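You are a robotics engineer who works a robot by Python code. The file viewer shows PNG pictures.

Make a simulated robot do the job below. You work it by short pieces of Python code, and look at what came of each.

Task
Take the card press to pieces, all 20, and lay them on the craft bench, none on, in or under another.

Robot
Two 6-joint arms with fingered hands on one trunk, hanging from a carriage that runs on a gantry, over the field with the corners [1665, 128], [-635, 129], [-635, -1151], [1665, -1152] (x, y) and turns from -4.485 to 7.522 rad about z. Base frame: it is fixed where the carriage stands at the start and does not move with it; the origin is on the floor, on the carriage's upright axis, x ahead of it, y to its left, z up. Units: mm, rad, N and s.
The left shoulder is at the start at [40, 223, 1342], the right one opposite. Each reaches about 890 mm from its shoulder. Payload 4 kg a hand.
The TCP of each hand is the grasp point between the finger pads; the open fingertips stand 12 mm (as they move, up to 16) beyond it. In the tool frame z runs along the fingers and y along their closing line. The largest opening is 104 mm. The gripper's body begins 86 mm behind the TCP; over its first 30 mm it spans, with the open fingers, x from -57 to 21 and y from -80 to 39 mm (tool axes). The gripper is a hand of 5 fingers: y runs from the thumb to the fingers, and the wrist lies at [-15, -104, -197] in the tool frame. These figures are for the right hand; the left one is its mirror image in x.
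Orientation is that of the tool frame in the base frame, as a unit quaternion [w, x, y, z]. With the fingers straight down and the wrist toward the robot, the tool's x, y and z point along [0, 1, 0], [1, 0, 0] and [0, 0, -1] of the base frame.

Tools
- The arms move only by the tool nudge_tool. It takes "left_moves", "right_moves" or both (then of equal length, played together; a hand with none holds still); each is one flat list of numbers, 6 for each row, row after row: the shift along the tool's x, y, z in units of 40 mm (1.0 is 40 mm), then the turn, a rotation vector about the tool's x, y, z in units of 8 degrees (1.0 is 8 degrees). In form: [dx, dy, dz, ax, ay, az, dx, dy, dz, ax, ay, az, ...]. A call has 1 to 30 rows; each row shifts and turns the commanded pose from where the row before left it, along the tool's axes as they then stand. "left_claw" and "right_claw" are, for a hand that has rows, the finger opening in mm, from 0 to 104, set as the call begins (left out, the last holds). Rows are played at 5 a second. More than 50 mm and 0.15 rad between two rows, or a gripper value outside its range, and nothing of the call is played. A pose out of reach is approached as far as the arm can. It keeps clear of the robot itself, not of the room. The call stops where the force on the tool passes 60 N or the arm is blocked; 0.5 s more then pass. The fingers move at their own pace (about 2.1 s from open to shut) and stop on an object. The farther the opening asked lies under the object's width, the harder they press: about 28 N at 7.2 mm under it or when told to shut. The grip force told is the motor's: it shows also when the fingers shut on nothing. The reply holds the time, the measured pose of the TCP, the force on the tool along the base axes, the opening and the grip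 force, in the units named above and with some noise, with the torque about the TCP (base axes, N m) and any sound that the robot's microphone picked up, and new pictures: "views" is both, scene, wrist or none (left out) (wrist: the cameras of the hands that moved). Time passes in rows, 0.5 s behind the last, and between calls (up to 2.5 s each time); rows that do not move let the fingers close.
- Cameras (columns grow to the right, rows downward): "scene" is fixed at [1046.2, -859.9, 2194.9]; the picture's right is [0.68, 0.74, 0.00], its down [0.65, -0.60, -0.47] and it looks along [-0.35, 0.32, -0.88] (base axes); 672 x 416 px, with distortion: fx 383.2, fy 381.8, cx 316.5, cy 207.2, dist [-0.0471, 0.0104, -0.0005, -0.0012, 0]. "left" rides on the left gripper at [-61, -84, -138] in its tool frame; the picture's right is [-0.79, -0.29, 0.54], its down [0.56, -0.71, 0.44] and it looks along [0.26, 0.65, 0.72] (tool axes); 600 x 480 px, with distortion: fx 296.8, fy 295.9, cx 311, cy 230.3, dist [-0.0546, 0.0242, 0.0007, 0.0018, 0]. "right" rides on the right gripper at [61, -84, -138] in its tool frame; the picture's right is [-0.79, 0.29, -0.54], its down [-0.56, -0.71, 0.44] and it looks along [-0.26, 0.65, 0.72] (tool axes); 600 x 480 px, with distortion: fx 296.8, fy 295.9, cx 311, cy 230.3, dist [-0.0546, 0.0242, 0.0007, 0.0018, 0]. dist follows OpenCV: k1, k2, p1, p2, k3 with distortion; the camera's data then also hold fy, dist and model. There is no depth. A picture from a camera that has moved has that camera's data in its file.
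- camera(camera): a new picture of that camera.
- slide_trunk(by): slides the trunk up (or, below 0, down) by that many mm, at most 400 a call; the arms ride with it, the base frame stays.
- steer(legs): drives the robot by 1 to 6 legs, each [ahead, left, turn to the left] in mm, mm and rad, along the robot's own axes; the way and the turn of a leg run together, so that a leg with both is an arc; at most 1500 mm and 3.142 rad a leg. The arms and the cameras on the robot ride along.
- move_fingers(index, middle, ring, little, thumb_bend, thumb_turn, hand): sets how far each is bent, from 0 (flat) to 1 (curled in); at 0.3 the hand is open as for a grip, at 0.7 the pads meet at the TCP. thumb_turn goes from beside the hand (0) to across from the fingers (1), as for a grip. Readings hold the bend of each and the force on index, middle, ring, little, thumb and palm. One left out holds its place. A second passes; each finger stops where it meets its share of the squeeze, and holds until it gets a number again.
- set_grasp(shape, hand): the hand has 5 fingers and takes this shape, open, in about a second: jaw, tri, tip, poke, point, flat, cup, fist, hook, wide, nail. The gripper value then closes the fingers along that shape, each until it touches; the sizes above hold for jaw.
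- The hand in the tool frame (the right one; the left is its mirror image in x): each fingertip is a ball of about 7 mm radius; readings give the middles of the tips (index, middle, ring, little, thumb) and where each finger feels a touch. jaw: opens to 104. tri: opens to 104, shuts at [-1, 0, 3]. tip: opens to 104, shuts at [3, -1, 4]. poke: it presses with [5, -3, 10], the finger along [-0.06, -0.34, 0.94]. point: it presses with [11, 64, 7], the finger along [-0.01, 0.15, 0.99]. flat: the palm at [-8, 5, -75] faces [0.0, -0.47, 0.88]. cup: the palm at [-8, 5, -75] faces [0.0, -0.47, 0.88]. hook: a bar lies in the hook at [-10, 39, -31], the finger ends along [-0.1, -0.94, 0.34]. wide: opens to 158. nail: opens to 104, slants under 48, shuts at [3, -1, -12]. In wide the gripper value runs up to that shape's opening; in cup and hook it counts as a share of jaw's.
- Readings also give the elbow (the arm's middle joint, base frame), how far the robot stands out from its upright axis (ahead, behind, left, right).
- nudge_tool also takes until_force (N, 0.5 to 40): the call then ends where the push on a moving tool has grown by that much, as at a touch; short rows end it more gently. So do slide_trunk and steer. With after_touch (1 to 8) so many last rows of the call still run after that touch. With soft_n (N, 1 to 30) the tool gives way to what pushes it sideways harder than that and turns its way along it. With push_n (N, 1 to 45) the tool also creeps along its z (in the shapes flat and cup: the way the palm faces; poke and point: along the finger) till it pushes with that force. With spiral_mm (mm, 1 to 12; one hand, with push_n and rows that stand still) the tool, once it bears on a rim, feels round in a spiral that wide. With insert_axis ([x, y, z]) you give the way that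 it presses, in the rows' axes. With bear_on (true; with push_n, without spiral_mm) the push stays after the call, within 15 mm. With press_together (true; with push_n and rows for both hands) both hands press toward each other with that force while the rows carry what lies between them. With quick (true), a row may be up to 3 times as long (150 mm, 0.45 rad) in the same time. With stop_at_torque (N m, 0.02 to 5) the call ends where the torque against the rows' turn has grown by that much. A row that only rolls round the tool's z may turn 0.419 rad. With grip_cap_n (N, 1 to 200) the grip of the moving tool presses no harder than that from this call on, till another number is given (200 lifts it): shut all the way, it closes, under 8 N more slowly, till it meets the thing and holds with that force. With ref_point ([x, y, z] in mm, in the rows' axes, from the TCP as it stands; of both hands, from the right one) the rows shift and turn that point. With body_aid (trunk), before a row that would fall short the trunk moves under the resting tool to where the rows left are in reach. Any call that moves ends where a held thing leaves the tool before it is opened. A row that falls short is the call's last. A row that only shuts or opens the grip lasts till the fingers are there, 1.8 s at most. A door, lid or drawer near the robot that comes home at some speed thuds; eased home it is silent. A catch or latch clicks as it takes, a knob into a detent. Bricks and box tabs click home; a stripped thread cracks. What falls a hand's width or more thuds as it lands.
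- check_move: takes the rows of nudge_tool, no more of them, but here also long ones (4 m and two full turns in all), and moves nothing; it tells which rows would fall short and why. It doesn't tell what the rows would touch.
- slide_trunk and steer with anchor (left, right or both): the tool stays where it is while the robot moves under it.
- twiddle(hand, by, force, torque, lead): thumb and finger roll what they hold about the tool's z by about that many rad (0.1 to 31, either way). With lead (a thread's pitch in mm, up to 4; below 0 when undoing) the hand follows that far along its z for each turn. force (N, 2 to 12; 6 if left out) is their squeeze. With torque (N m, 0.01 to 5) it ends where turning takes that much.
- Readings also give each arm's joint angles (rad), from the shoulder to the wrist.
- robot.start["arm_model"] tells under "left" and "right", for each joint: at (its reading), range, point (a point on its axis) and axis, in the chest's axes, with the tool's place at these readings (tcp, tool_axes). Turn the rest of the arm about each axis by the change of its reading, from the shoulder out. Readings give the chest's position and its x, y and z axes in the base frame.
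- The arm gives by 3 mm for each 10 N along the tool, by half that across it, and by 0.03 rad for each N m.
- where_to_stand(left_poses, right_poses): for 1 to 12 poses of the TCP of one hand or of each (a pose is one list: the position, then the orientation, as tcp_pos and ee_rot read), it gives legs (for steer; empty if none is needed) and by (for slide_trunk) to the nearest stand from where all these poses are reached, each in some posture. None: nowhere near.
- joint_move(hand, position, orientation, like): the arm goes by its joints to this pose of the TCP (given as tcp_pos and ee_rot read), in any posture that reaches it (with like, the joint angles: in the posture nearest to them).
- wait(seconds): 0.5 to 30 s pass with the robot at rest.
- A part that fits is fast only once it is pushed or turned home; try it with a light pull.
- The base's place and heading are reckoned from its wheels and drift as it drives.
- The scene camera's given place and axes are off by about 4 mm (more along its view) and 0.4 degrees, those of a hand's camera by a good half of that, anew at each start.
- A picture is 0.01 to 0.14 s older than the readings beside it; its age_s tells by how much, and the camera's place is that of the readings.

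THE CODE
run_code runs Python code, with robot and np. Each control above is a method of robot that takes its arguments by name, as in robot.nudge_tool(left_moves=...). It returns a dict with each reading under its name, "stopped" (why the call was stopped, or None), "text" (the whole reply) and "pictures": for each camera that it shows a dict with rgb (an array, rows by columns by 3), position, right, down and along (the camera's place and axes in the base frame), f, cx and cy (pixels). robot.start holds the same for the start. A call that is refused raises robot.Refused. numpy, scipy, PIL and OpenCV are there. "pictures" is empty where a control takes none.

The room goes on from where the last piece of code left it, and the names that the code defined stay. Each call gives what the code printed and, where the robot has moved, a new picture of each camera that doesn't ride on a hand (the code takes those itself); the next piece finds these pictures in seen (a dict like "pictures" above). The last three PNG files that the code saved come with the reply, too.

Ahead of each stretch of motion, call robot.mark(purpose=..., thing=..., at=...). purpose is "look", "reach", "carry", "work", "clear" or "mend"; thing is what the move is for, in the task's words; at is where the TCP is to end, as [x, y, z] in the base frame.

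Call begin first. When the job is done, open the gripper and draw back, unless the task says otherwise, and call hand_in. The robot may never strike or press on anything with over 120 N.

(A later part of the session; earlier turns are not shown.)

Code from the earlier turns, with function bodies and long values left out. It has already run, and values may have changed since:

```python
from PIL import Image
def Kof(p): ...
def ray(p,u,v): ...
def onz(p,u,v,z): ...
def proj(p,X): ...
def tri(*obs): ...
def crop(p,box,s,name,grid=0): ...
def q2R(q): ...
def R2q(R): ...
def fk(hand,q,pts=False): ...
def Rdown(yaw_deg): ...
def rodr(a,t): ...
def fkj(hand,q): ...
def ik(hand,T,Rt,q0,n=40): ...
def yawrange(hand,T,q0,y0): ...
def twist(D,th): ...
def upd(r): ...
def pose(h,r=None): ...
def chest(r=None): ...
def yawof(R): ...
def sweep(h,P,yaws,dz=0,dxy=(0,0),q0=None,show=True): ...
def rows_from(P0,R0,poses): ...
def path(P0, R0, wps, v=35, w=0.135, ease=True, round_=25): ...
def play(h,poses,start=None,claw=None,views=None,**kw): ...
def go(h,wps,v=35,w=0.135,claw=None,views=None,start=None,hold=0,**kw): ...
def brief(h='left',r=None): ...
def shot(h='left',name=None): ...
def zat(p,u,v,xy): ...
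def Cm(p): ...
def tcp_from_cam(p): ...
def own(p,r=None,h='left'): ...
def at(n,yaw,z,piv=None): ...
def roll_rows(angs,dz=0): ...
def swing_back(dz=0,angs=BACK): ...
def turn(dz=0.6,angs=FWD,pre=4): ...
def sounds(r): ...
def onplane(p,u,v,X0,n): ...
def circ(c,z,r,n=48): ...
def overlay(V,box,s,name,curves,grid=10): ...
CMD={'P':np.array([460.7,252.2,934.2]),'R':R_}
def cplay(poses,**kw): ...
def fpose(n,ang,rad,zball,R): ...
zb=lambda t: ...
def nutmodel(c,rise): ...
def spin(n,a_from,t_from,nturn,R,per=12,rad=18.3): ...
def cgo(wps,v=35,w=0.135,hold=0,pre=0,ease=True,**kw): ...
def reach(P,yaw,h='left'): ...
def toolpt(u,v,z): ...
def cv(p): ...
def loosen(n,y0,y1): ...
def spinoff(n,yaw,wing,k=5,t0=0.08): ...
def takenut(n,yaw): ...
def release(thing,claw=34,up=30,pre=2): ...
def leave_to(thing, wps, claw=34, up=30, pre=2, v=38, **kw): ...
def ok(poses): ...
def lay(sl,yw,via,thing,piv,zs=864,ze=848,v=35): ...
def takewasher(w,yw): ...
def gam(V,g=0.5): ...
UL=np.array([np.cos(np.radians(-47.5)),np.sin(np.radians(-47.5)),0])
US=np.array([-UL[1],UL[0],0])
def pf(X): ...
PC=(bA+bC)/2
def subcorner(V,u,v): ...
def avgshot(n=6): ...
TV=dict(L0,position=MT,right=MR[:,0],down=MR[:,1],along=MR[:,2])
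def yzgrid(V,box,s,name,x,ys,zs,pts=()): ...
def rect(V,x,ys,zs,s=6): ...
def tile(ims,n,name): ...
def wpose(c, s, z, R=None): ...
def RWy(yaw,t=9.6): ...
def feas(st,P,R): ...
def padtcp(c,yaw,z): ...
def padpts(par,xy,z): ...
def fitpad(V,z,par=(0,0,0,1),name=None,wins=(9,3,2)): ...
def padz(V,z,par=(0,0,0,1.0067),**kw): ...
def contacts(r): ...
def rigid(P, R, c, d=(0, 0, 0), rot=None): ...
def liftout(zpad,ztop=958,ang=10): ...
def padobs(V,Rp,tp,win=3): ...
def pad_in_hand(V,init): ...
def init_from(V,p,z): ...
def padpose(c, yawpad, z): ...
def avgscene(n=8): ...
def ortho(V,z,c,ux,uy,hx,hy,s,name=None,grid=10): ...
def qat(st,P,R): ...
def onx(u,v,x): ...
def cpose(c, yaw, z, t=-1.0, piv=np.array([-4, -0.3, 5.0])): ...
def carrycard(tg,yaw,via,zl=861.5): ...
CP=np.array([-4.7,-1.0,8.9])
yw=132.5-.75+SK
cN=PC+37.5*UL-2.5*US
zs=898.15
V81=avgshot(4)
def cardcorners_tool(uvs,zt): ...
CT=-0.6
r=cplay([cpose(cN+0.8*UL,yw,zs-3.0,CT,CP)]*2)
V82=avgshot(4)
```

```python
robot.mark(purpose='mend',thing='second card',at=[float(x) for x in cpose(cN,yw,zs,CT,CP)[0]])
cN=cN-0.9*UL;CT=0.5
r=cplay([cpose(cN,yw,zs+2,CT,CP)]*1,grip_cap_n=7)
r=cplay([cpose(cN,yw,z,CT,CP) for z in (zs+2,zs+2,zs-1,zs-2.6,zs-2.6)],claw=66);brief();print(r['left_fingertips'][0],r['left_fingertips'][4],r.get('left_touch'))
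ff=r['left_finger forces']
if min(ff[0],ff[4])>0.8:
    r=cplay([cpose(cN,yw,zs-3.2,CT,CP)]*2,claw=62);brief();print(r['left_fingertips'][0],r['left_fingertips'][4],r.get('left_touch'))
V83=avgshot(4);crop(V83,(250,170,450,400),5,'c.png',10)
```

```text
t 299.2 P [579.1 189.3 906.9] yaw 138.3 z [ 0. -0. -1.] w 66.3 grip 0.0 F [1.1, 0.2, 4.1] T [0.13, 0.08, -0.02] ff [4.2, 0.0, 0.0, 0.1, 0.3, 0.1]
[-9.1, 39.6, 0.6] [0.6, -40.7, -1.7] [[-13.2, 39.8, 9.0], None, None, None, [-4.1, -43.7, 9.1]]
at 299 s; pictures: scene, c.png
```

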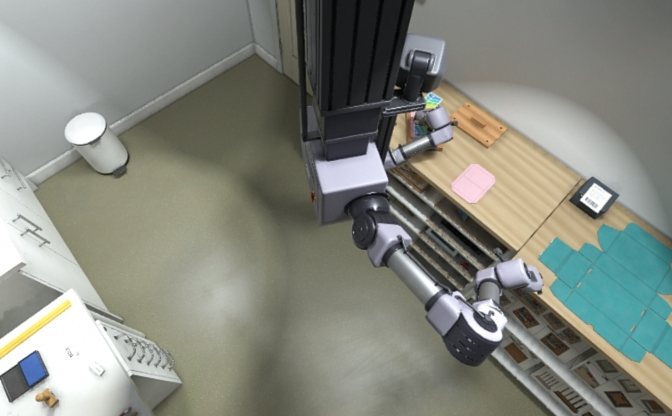

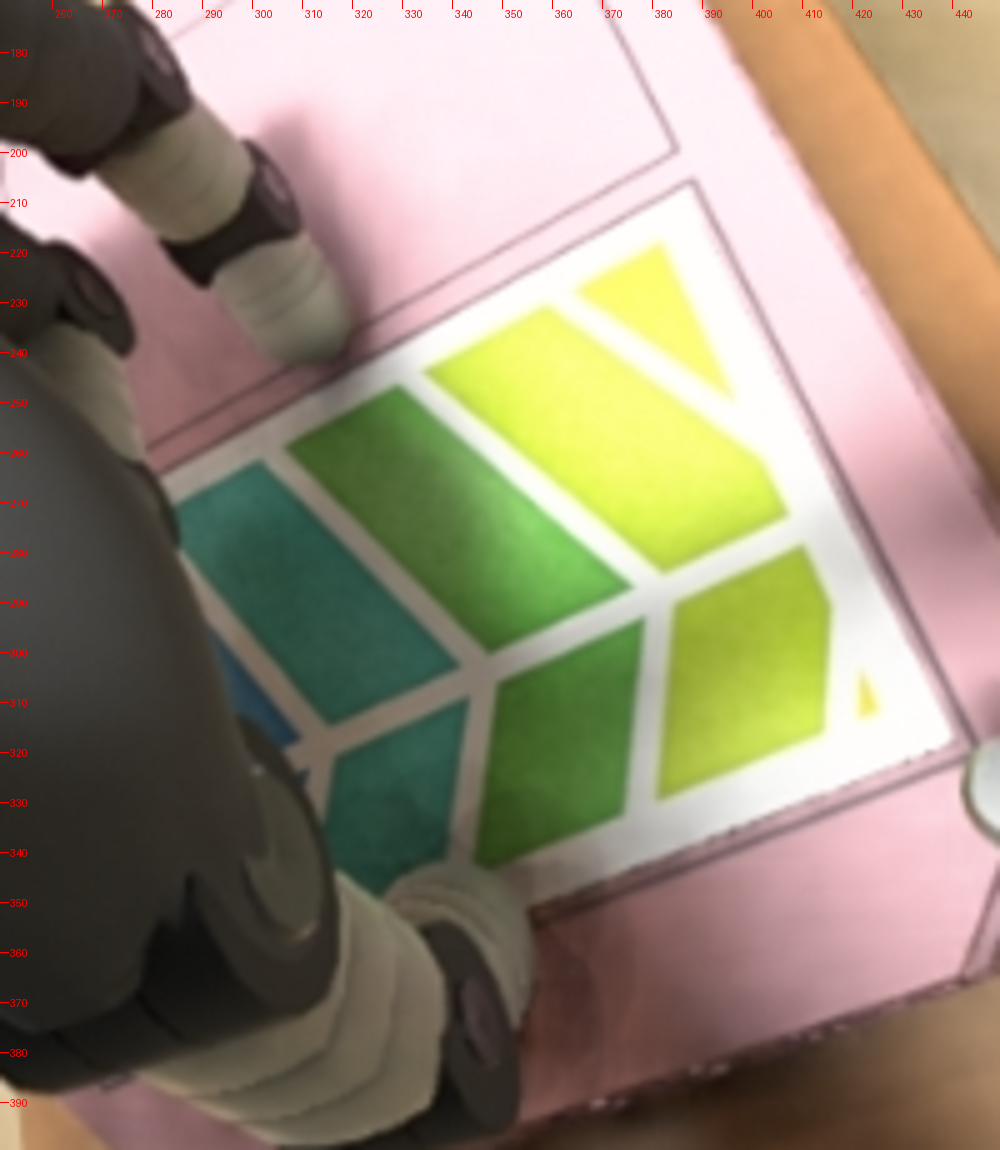

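```python
CT=0.2
r=cplay([cpose(cN,yw,zs-3.6,CT,CP)]*1)
print(r['left_finger forces'])
r=cplay([cpose(cN,yw,zs-3.8,0.5,CP)]*2,claw=62);brief();print(r['left_fingertips'][0],r['left_fingertips'][4],r.get('left_touch'))
V83=cv(shot());crop(V83,(250,170,450,400),5,'c.png',10)
```

```text
[0.2, 0.0, 0.0, 0.1, 5.5, 0.0]
t 300.8 P [579.4 189.7 905.8] yaw 138.3 z [ 0.01 -0.01 -1.  ] w 64.2 grip 6.8 F [1.6, -1.3, 5.6] T [-0.03, -0.15, 0.0] ff [0.8, 0.1, 0.0, 0.1, 4.9, 0.0]
[-7.9, 29.1, -1.9] [0.2, -32.9, -1.8] [[-12.0, 26.5, 6.0], None, None, None, [-2.9, -33.8, 7.8]]
at 301 s; pictures: scene, c.png
```

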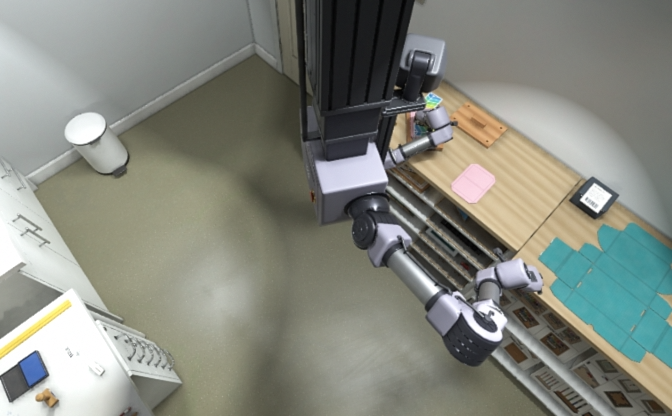

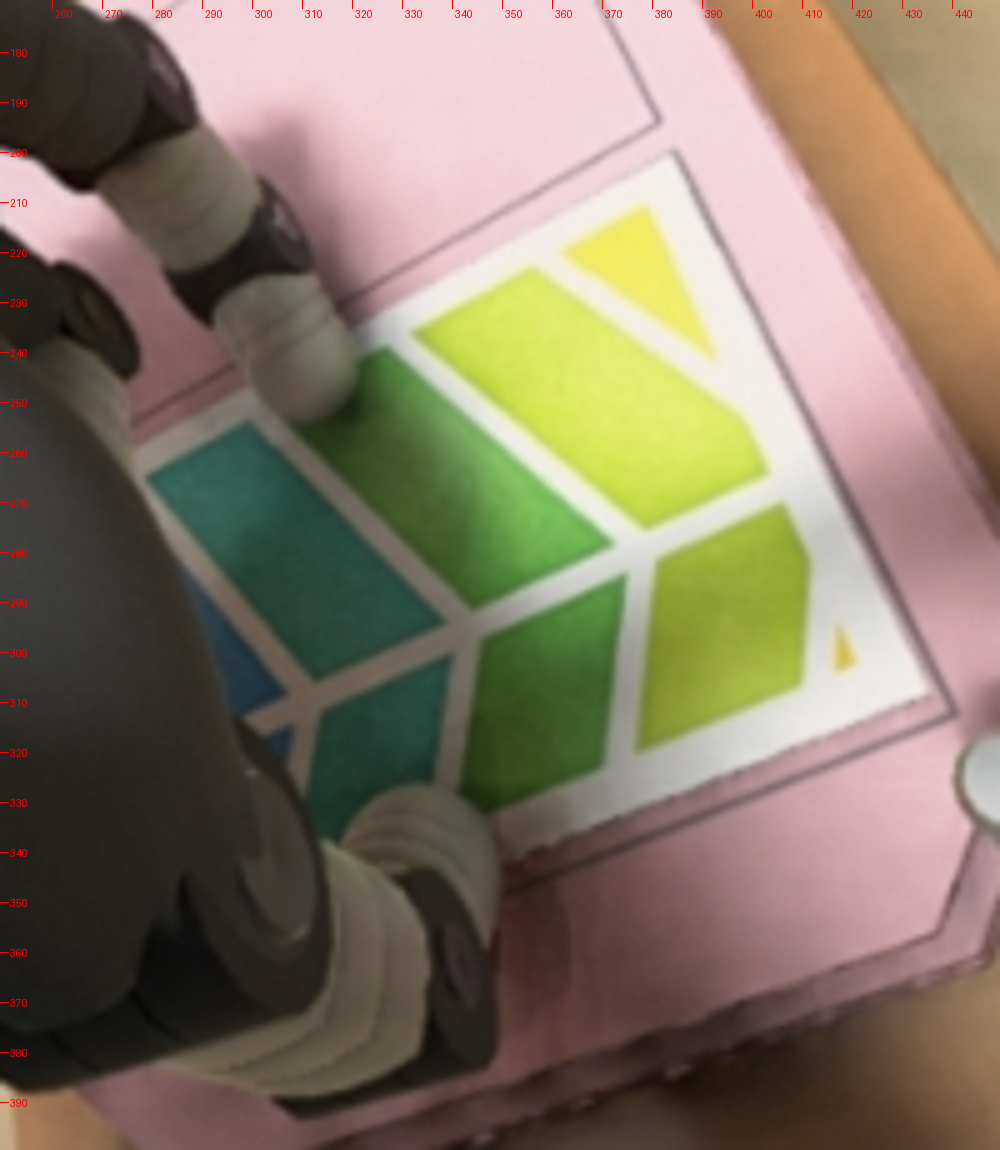

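```python
yw=132.5-.7
cs=cN-15*US
robot.mark(purpose='mend',thing='second card',at=[float(cs[0]),float(cs[1]),912.])
P,R=CMD['P'].copy(),CMD['R']
r=cplay([(P+[0,0,7],R),(np.r_[cs[:2],919.],Rdown(yw+2)),(np.r_[cs[:2],923.],Rdown(yw))])
r=upd(robot.set_grasp(shape='tri',hand='left'));print(r['left_fingertips'],r['left_bend'])
r=cplay([(np.r_[cs[:2],z],Rdown(yw)) for z in (923,922,921,920,919.)],claw=42,grip_cap_n=200);brief();print(r['left_fingertips'],r['left_bend'])
V84=avgshot(8);pz=padz(V84,898.2,(-3,-2,-.013,1.0067));print(pz)
ortho(V84,pz[1]+.8,PC+30*UL,UL,US,80,80,6,'o.png');Image.fromarray(V84['rgb']).resize((1200,960),Image.BICUBIC).save('l.png')
```

```text
STOPPED: stopped in row 3 (left hand): the held thing left the tool; the commanded pose is now the measured one
[[-10.7, 58.5, 3.2], [9.1, 55.0, 6.1], [25.5, -7.4, -56.4], [42.4, -10.7, -61.9], [0.0, -57.2, 1.9]] [0.3, 0.33, 0.95, 0.97, 0.31, 0.98]
t 304.1 P [570.5 180.7 920.3] yaw 131.8 z [ 0. -0. -1.] w 43.4 grip 3.3 F [-0.7, -0.4, 0.8] T [0.05, -0.05, -0.03] ff [0.0, 0.0, 0.0, 0.0, 0.0, 0.1]
[[-7.4, 25.3, 3.0], [9.9, 25.6, 4.5], [25.5, -7.4, -56.4], [42.4, -10.7, -61.9], [0.1, -31.4, 2.4]] [0.56, 0.55, 0.95, 0.96, 0.52, 1.0]
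(array([-4.95,  1.03, -0.84]), np.float64(898.5983233177046), 73, 0.16)
at 304 s; pictures: scene, o.png, l.png
```

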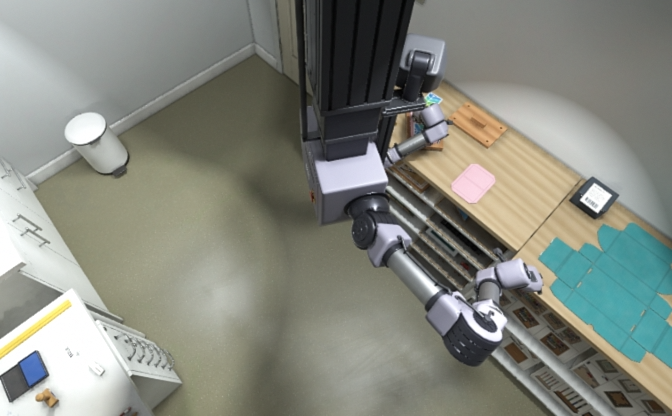

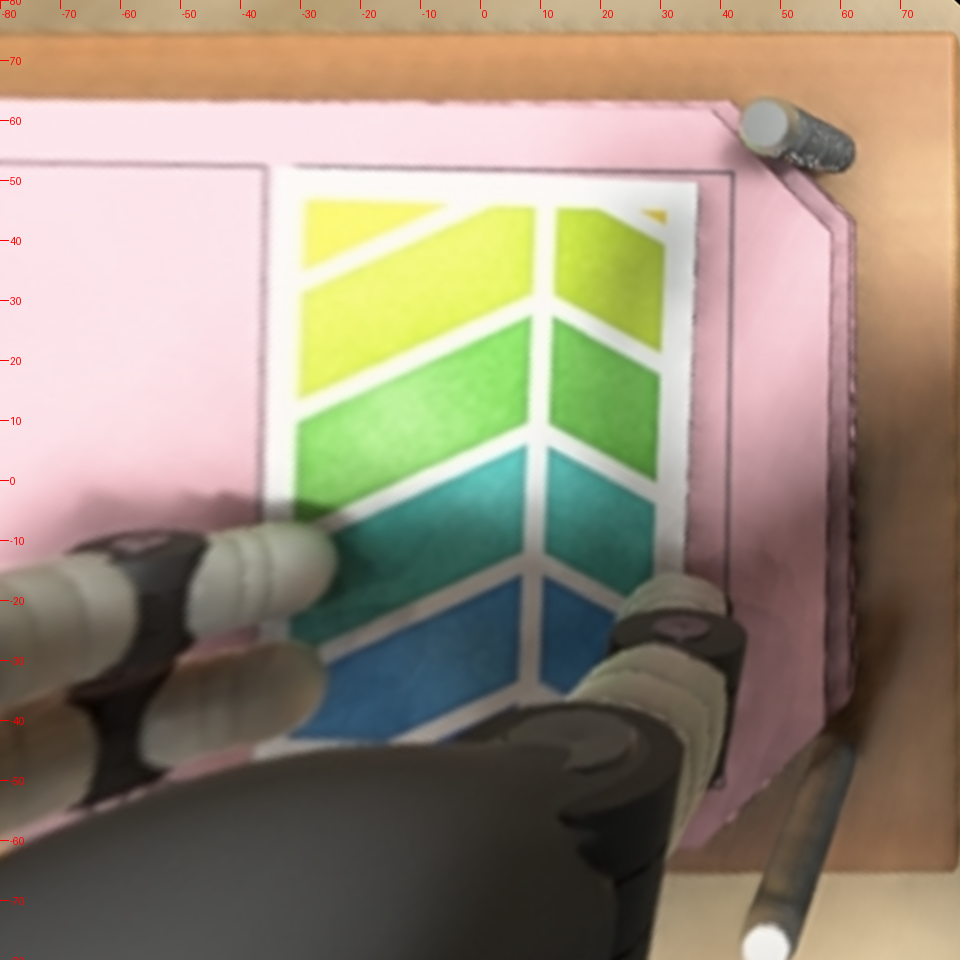

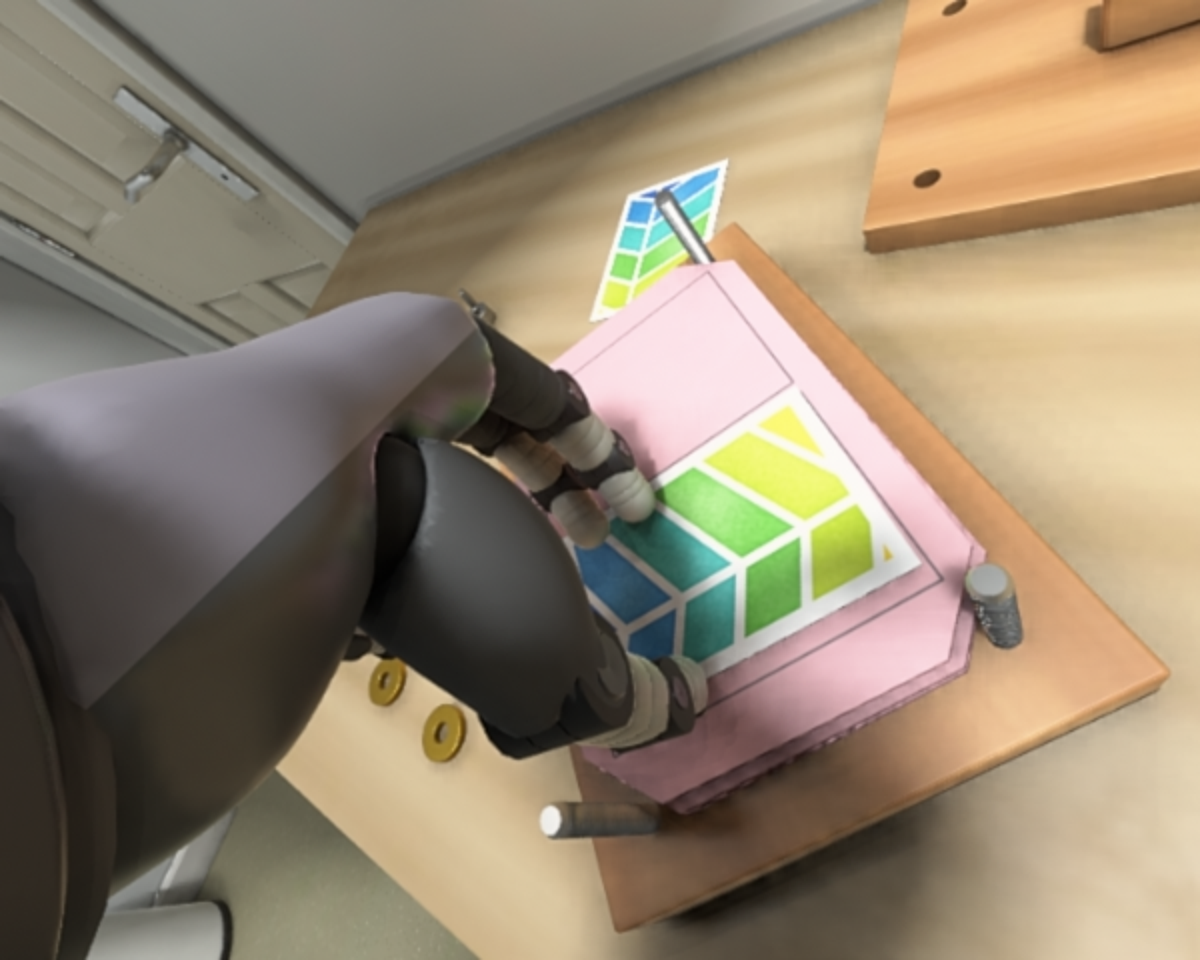

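```python
def hp(x,y,z,yaw=131.8,R=None): return PC+x*UL+y*US+[0,0,z],(Rdown(yaw) if R is None else R)
robot.mark(purpose='work',thing='second card',at=[float(v) for v in hp(14.5,40,910.6)[0]])
r=cplay([hp(26.5,-16,z) for z in (914,910.6)]);brief();print(r.get('left_touch'))
if 1.2<sum(r['left_finger forces'][:5])<9:
    r=cgo([hp(20,14,910.6)],v=12);brief();print(r.get('left_touch'))
V85=avgshot(6);pz=padz(V85,898.6,(-5,1,-.013,1.0067));print(pz)
ortho(V85,899.4,PC+30*UL+30*US,UL,US,80,90,5.5,'o.png')
```

```text
t 305.0 P [564.8 188.3 911.1] yaw 131.8 z [ 0. -0. -1.] w 41.4 grip 0.0 F [1.0, 0.1, 2.0] T [0.03, 0.01, 0.01] ff [1.3, 0.0, 0.0, 0.0, 0.0, 0.0]
[[-11.1, 28.8, 12.2], None, None, None, None]
t 306.3 P [580.7 214.3 912. ] yaw 131.8 z [ 0.   -0.01 -1.  ] w 41.4 grip 0.0 F [-0.3, -0.1, -0.8] T [0.01, -0.02, 0.0] ff [0.0, 0.0, 0.0, 0.0, 0.1, 0.0]
None
(array([-5.03,  1.65, -0.74]), np.float64(898.6852023666419), 69, 0.04)
at 306 s; pictures: scene, o.png
```

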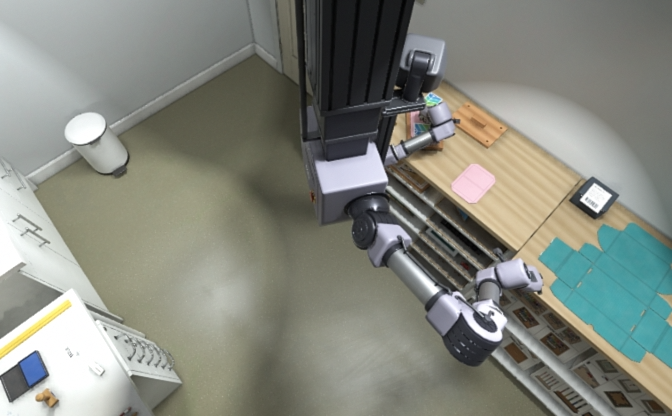

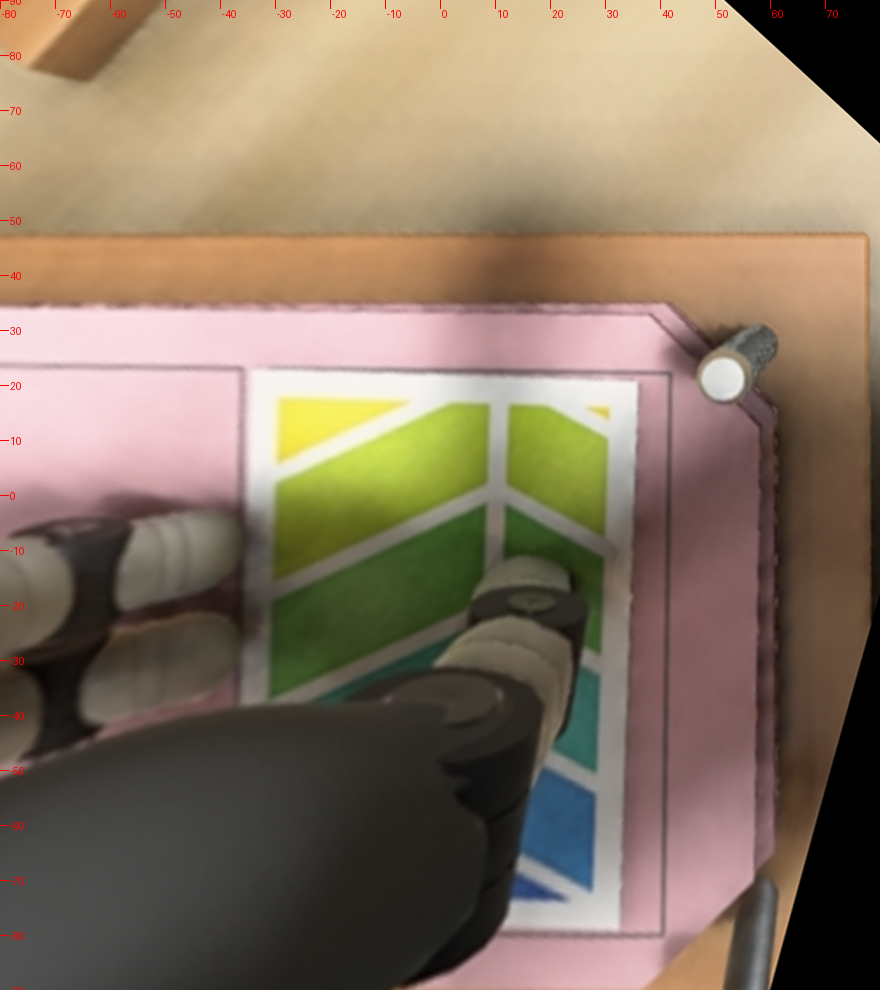

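```python
TH=np.array([0,-49,2.])
def thp(x,y,z,yaw=131.8,t=-4.5):
    R=RWy(yaw,t);return PC+x*UL+y*US+[0,0,z]-R@TH,R
robot.mark(purpose='mend',thing='second card',at=[float(v) for v in thp(41,-12,905)[0]])
P,R=CMD['P'].copy(),CMD['R']
r=cplay([(P+[0,0,4],R),thp(56,4,914,t=-2),thp(44,-8,913,t=-4),thp(41,-12,910),thp(41,-12,906.5),thp(41,-12,904.8)],claw=84);brief();print(r['left_fingertips'],r.get('left_touch'))
```

```text
t 307.8 P [545.5 217.1 912.1] yaw 131.7 z [-0.05  0.05 -1.  ] w 85.1 grip 0.0 F [0.4, 0.1, 5.7] T [-0.23, -0.21, -0.02] ff [0.1, 0.1, 0.1, 0.1, 5.4, 0.1]
[[-10.3, 49.2, 4.1], [9.9, 49.2, 4.0], [25.2, -6.0, -55.1], [42.4, -10.7, -61.9], [0.1, -51.1, 3.2]] [None, None, None, None, [-2.5, -56.7, 10.3]]
at 308 s; pictures: scene
```

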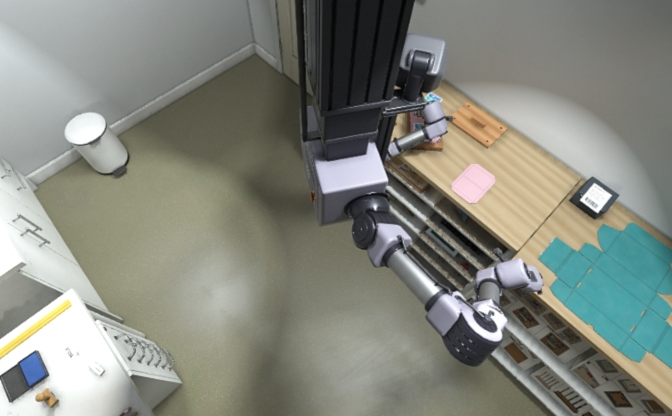

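```python
robot.mark(purpose='work',thing='second card',at=[float(v) for v in thp(38,44,905)[0]])
r=cplay([thp(41,-8,905.1),thp(40.5,-2,905.3),thp(40,3,905.3)]);brief();print(r['left_fingertips'][4],r.get('left_touch'))
V86=avgshot(6);pz=padz(V86,898.6,(-5,1,-.013,1.0067));print(pz)
ortho(V86,899.4,PC+30*UL+30*US,UL,US,80,90,5.5,'o.png');crop(V86,(280,280,440,440),6,'c.png',10)
```

```text
t 308.6 P [555.1 227.6 914.7] yaw 131.6 z [-0.05  0.05 -1.  ] w 85.7 grip 0.0 F [-0.7, -0.9, 3.8] T [-0.15, -0.12, -0.06] ff [0.0, 0.1, 0.0, 0.0, 3.5, 0.0]
[0.7, -52.1, 3.4] [None, None, None, None, [-3.1, -56.8, 10.0]]
(array([-4.28,  2.23, -0.33]), np.float64(896.6000167494637), 73, 0.14)
at 309 s; pictures: scene, o.png, c.png
```

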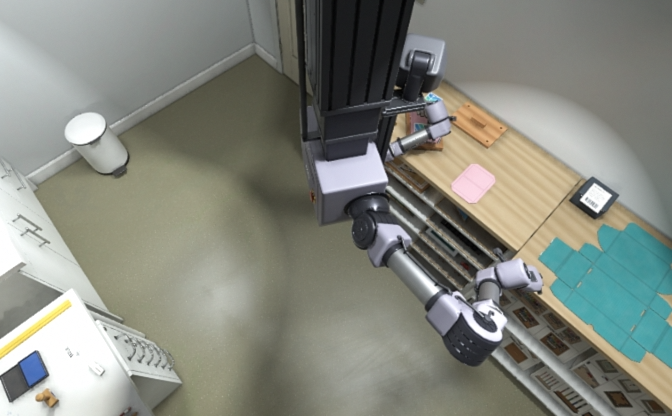

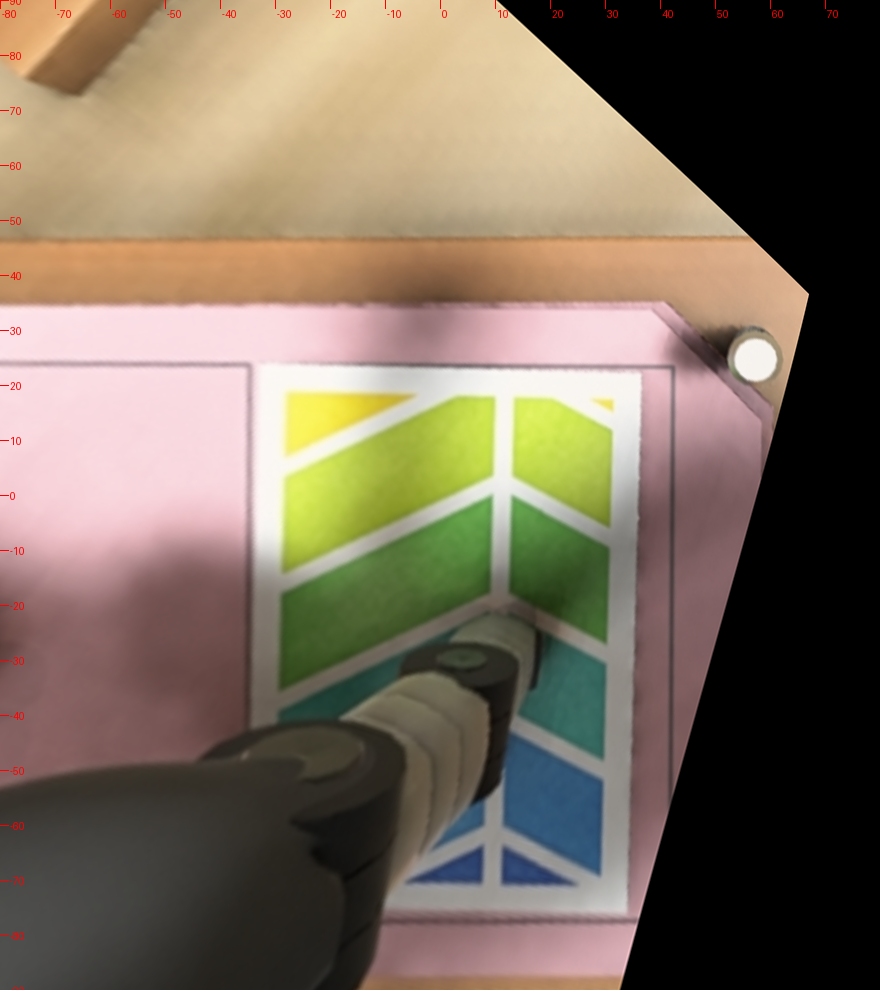

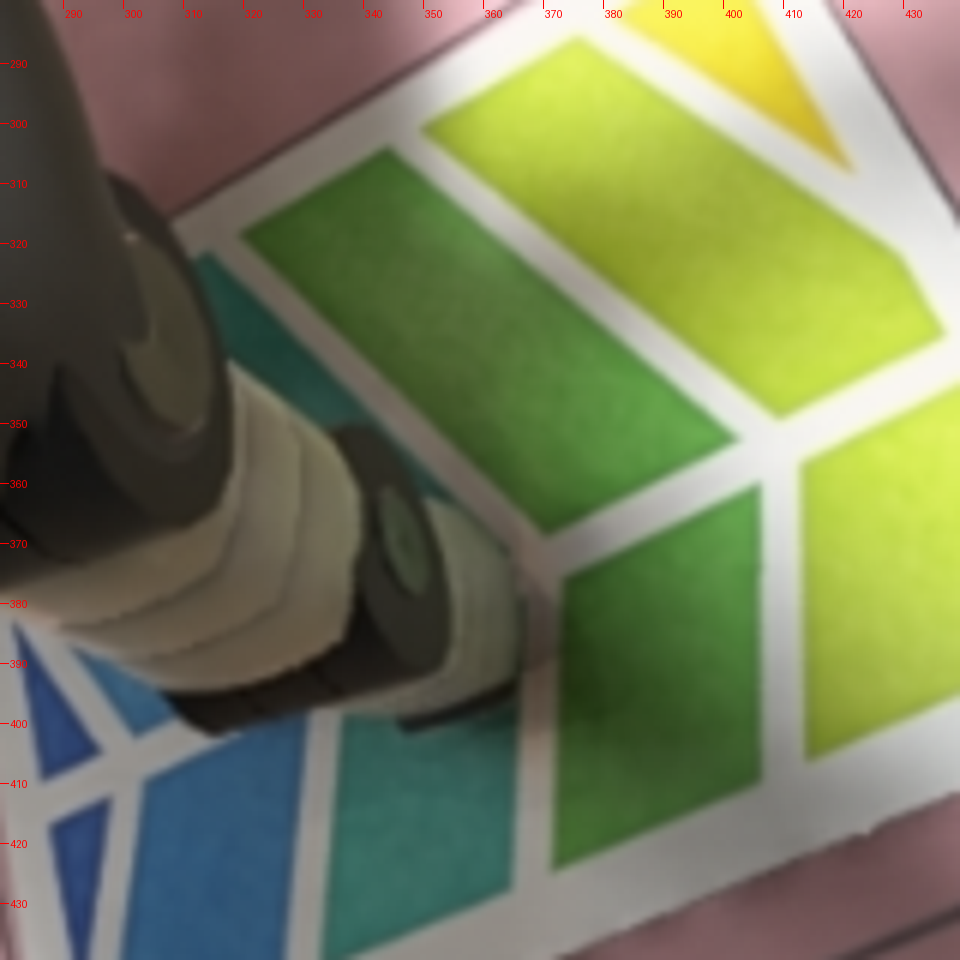

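```python
TN=np.array([-3.3,-31.8,11.2])
def np_(x,y,z,yaw=131.8,t=-4.5,piv=TN,roll=0):
    R=RWy(yaw,t)@rodr([0,1,0],np.radians(roll));return PC+x*UL+y*US+[0,0,z]-R@piv,R
robot.mark(purpose='mend',thing='second card',at=[float(v) for v in np_(27.9,-53,898)[0]])
P,R=CMD['P'].copy(),CMD['R']
r=cplay([(P+[0,0,6],R),np_(24,-14,908),np_(27,-38,907),np_(27.9,-52,905),np_(27.9,-53.5,902),np_(27.9,-53.5,899),np_(27.9,-53.5,897.4)],claw=44);brief();print(r['left_fingertips'],r.get('left_touch'))
V87=avgshot(4);crop(V87,(250,200,450,420),4.5,'c.png',10)
```

```text
t 310.3 P [513.9 182.8 912.6] yaw 131.7 z [-0.05  0.06 -1.  ] w 43.2 grip 0.0 F [0.2, -0.1, 0.1] T [-0.03, -0.03, 0.0] ff [0.1, 0.0, 0.0, 0.0, 0.8, 0.0]
[[-7.9, 29.1, 4.7], [10.4, 29.5, 4.4], [25.2, -6.0, -55.1], [42.4, -10.7, -61.9], [-0.2, -28.5, 3.1]] [None, None, None, None, [-3.8, -33.1, 11.8]]
at 310 s; pictures: scene, c.png
```

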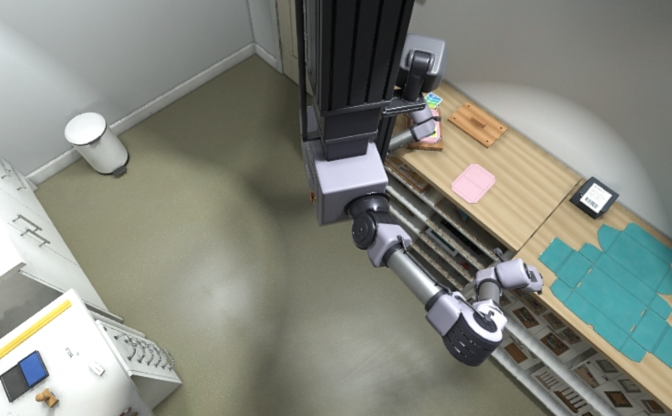

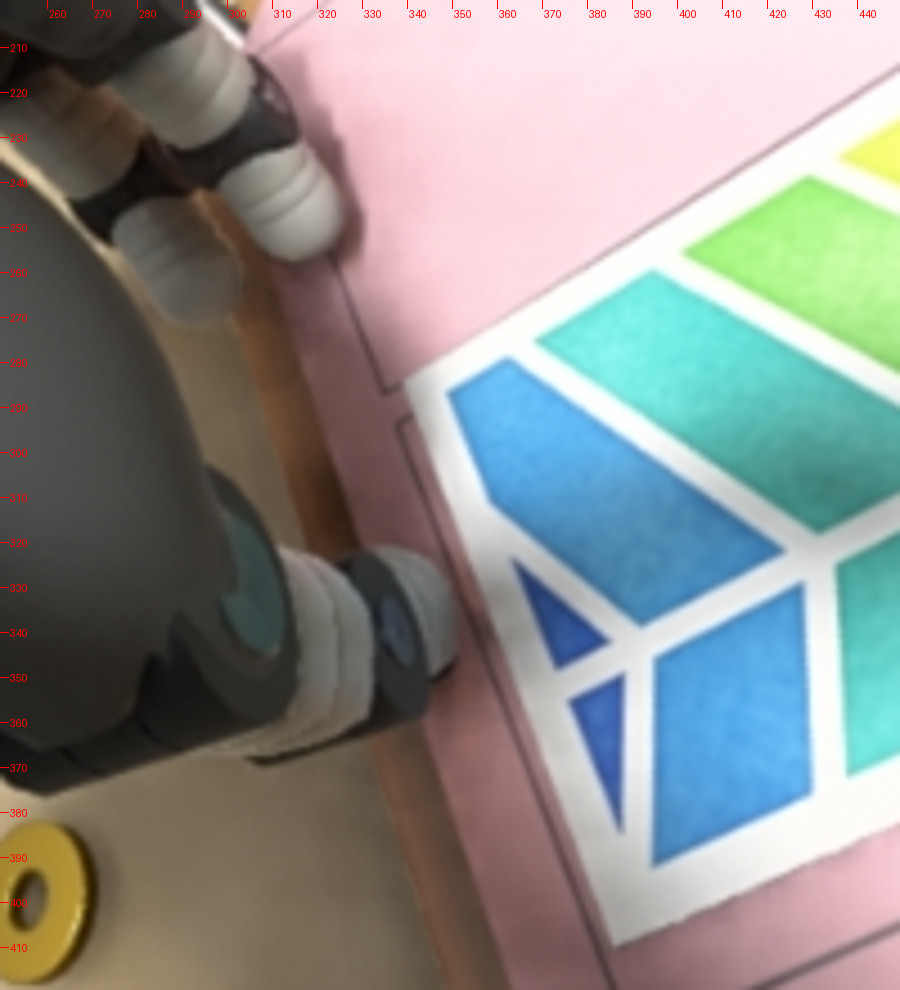

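```python
robot.mark(purpose='work',thing='second card',at=[float(v) for v in np_(27.5,4,896)[0]])
r=cplay([np_(27.3,y,z) for y,z in [(-53,896.1),(-48,895.9),(-40,895.8),(-29,895.7),(-18,895.6),(-8,895.5),(-1,895.5),(3,895.5)]]);brief();print(r['left_fingertips'][4],r.get('left_touch'))
V88=avgshot(6);pz=padz(V88,897,(-5,1,-.013,1.0067));print(pz)
ortho(V88,pz[1]+.8,PC+30*UL+40*US,UL,US,80,90,5.5,'o.png')
```

```text
t 312.3 P [557.5 222.1 912.4] yaw 131.6 z [-0.05  0.05 -1.  ] w 44.4 grip 0.1 F [-1.0, -2.8, 6.5] T [-0.21, -0.18, -0.1] ff [0.0, 0.0, 0.0, 0.0, 6.9, 0.0]
[-1.3, -30.3, 3.8] [None, None, None, None, [-4.7, -34.1, 12.3]]
(array([-3.15,  3.16,  0.97]), np.float64(895.5988120268324), 64, 0.15)
at 312 s; pictures: scene, o.png
```

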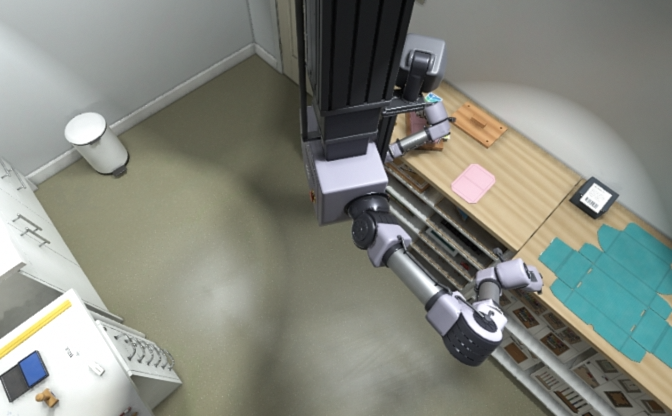

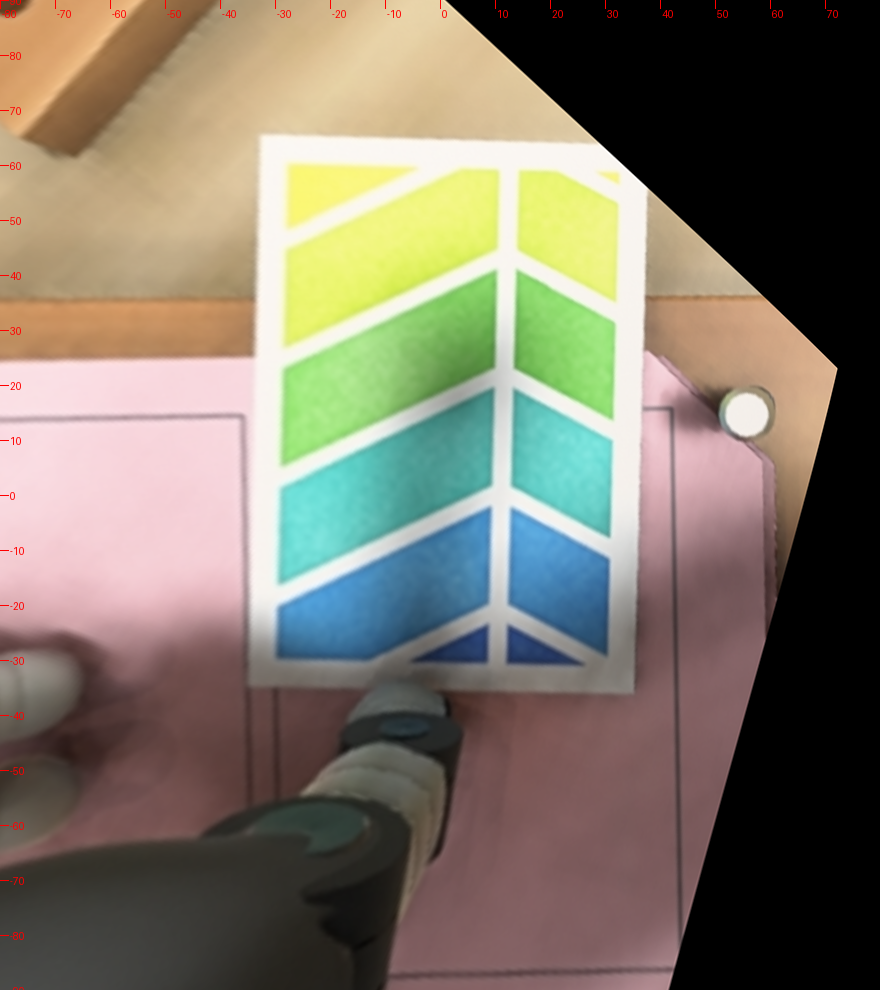

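```python
r=cplay([np_(27.3,6.5,896.5)]);
robot.mark(purpose='reach',thing='second card',at=[float(v) for v in hp(30,94,900)[0]])
P,R=CMD['P'].copy(),CMD['R']
r=cplay([(P+[0,0,8],R),hp(6,30,922,R=RWy(131.6,-3.5)),hp(18,58,922,R=RWy(131.4,-2)),hp(27,82,920,R=RWy(131.3,-.6)),hp(30,93,917,131.3)],claw=84);brief();print(r['left_fingertips'],r.get('left_touch'),r['left_joint angles'])
V89=avgshot(6);pz=padz(V89,898,(-4,2,.01,1.0067));print(pz)
ortho(V89,pz[1]+.8,PC+30*UL+60*US,UL,US,80,80,6,'o.png');Image.fromarray(V89['rgb']).resize((1200,960),Image.BICUBIC).save('l.png')
```

```text
t 314.4 P [648.  260.  919.2] yaw 131.2 z [-0. -0. -1.] w 84.0 grip 0.2 F [0.4, -0.6, -0.6] T [0.0, 0.0, 0.02] ff [0.0, 0.0, 0.1, 0.0, 0.0, 0.1]
[[-9.8, 48.2, 3.5], [10.5, 49.0, 4.3], [25.2, -6.0, -55.1], [42.4, -10.7, -61.9], [0.1, -50.0, 3.2]] None [0.538, -0.129, 0.0, 1.395, -0.733, -1.689, 1.112]
(array([-4.65,  1.92,  0.8 ]), np.float64(897.362614337866), 50, 0.15)
at 314 s; pictures: scene, o.png, l.png
```

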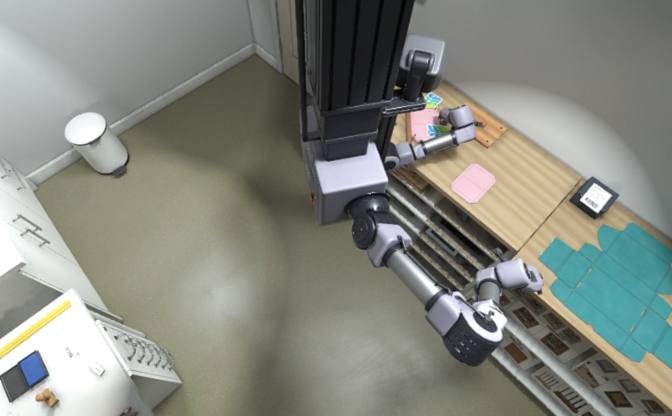

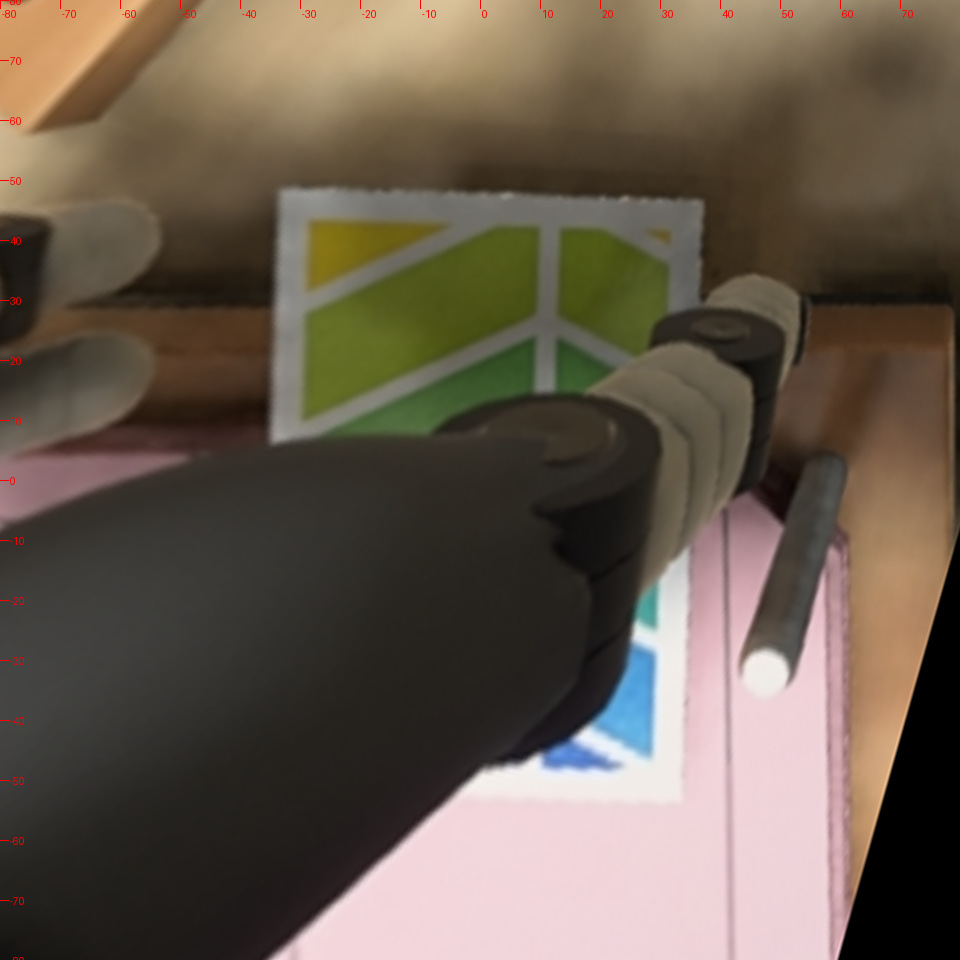

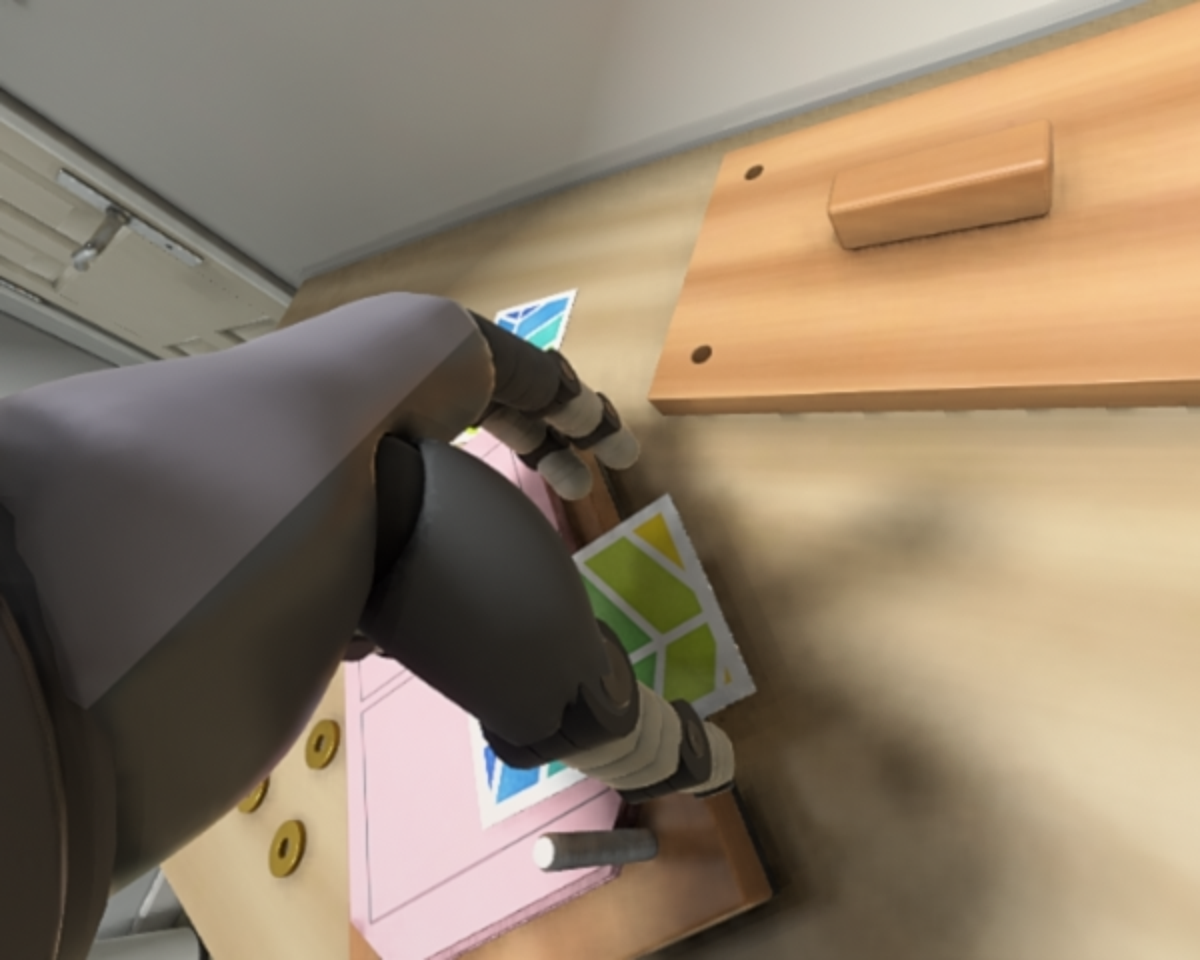

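```python
pp=hp(30.8,94,899.3,130.5)
r=cplay([hp(30.5,94,909,130.8),hp(30.8,94,902,130.5),pp]);print(r['left_finger forces'])
r=cplay([pp]*3,claw=55,grip_cap_n=5);brief();print(r['left_fingertips'],r.get('left_touch'),contacts(r))
V90=cv(shot());Image.fromarray(V90['rgb']).resize((1200,960),Image.BICUBIC).save('l.png')
```

```text
[0.0, 0.0, 0.0, 0.1, 0.0, 0.0]
t 316.9 P [649.3 260.1 901.6] yaw 130.7 z [ 0. -0. -1.] w 46.9 grip 1.1 F [0.6, 0.0, -0.1] T [-0.03, -0.02, 0.02] ff [1.1, 0.0, 0.5, 0.1, 0.9, 0.1]
[[-7.9, 31.3, 3.3], [10.1, 30.6, 4.2], [27.2, -6.5, -62.6], [41.7, -8.9, -68.3], [-0.1, -30.1, 2.4]] [[-10.2, 34.4, -34.3], None, [27.0, 23.2, -29.3], None, [-1.3, -22.5, 4.2]] [('idx', 37.6, 1.1), ('thb', -1.8, 0.9)]
at 317 s; pictures: scene, l.png
```

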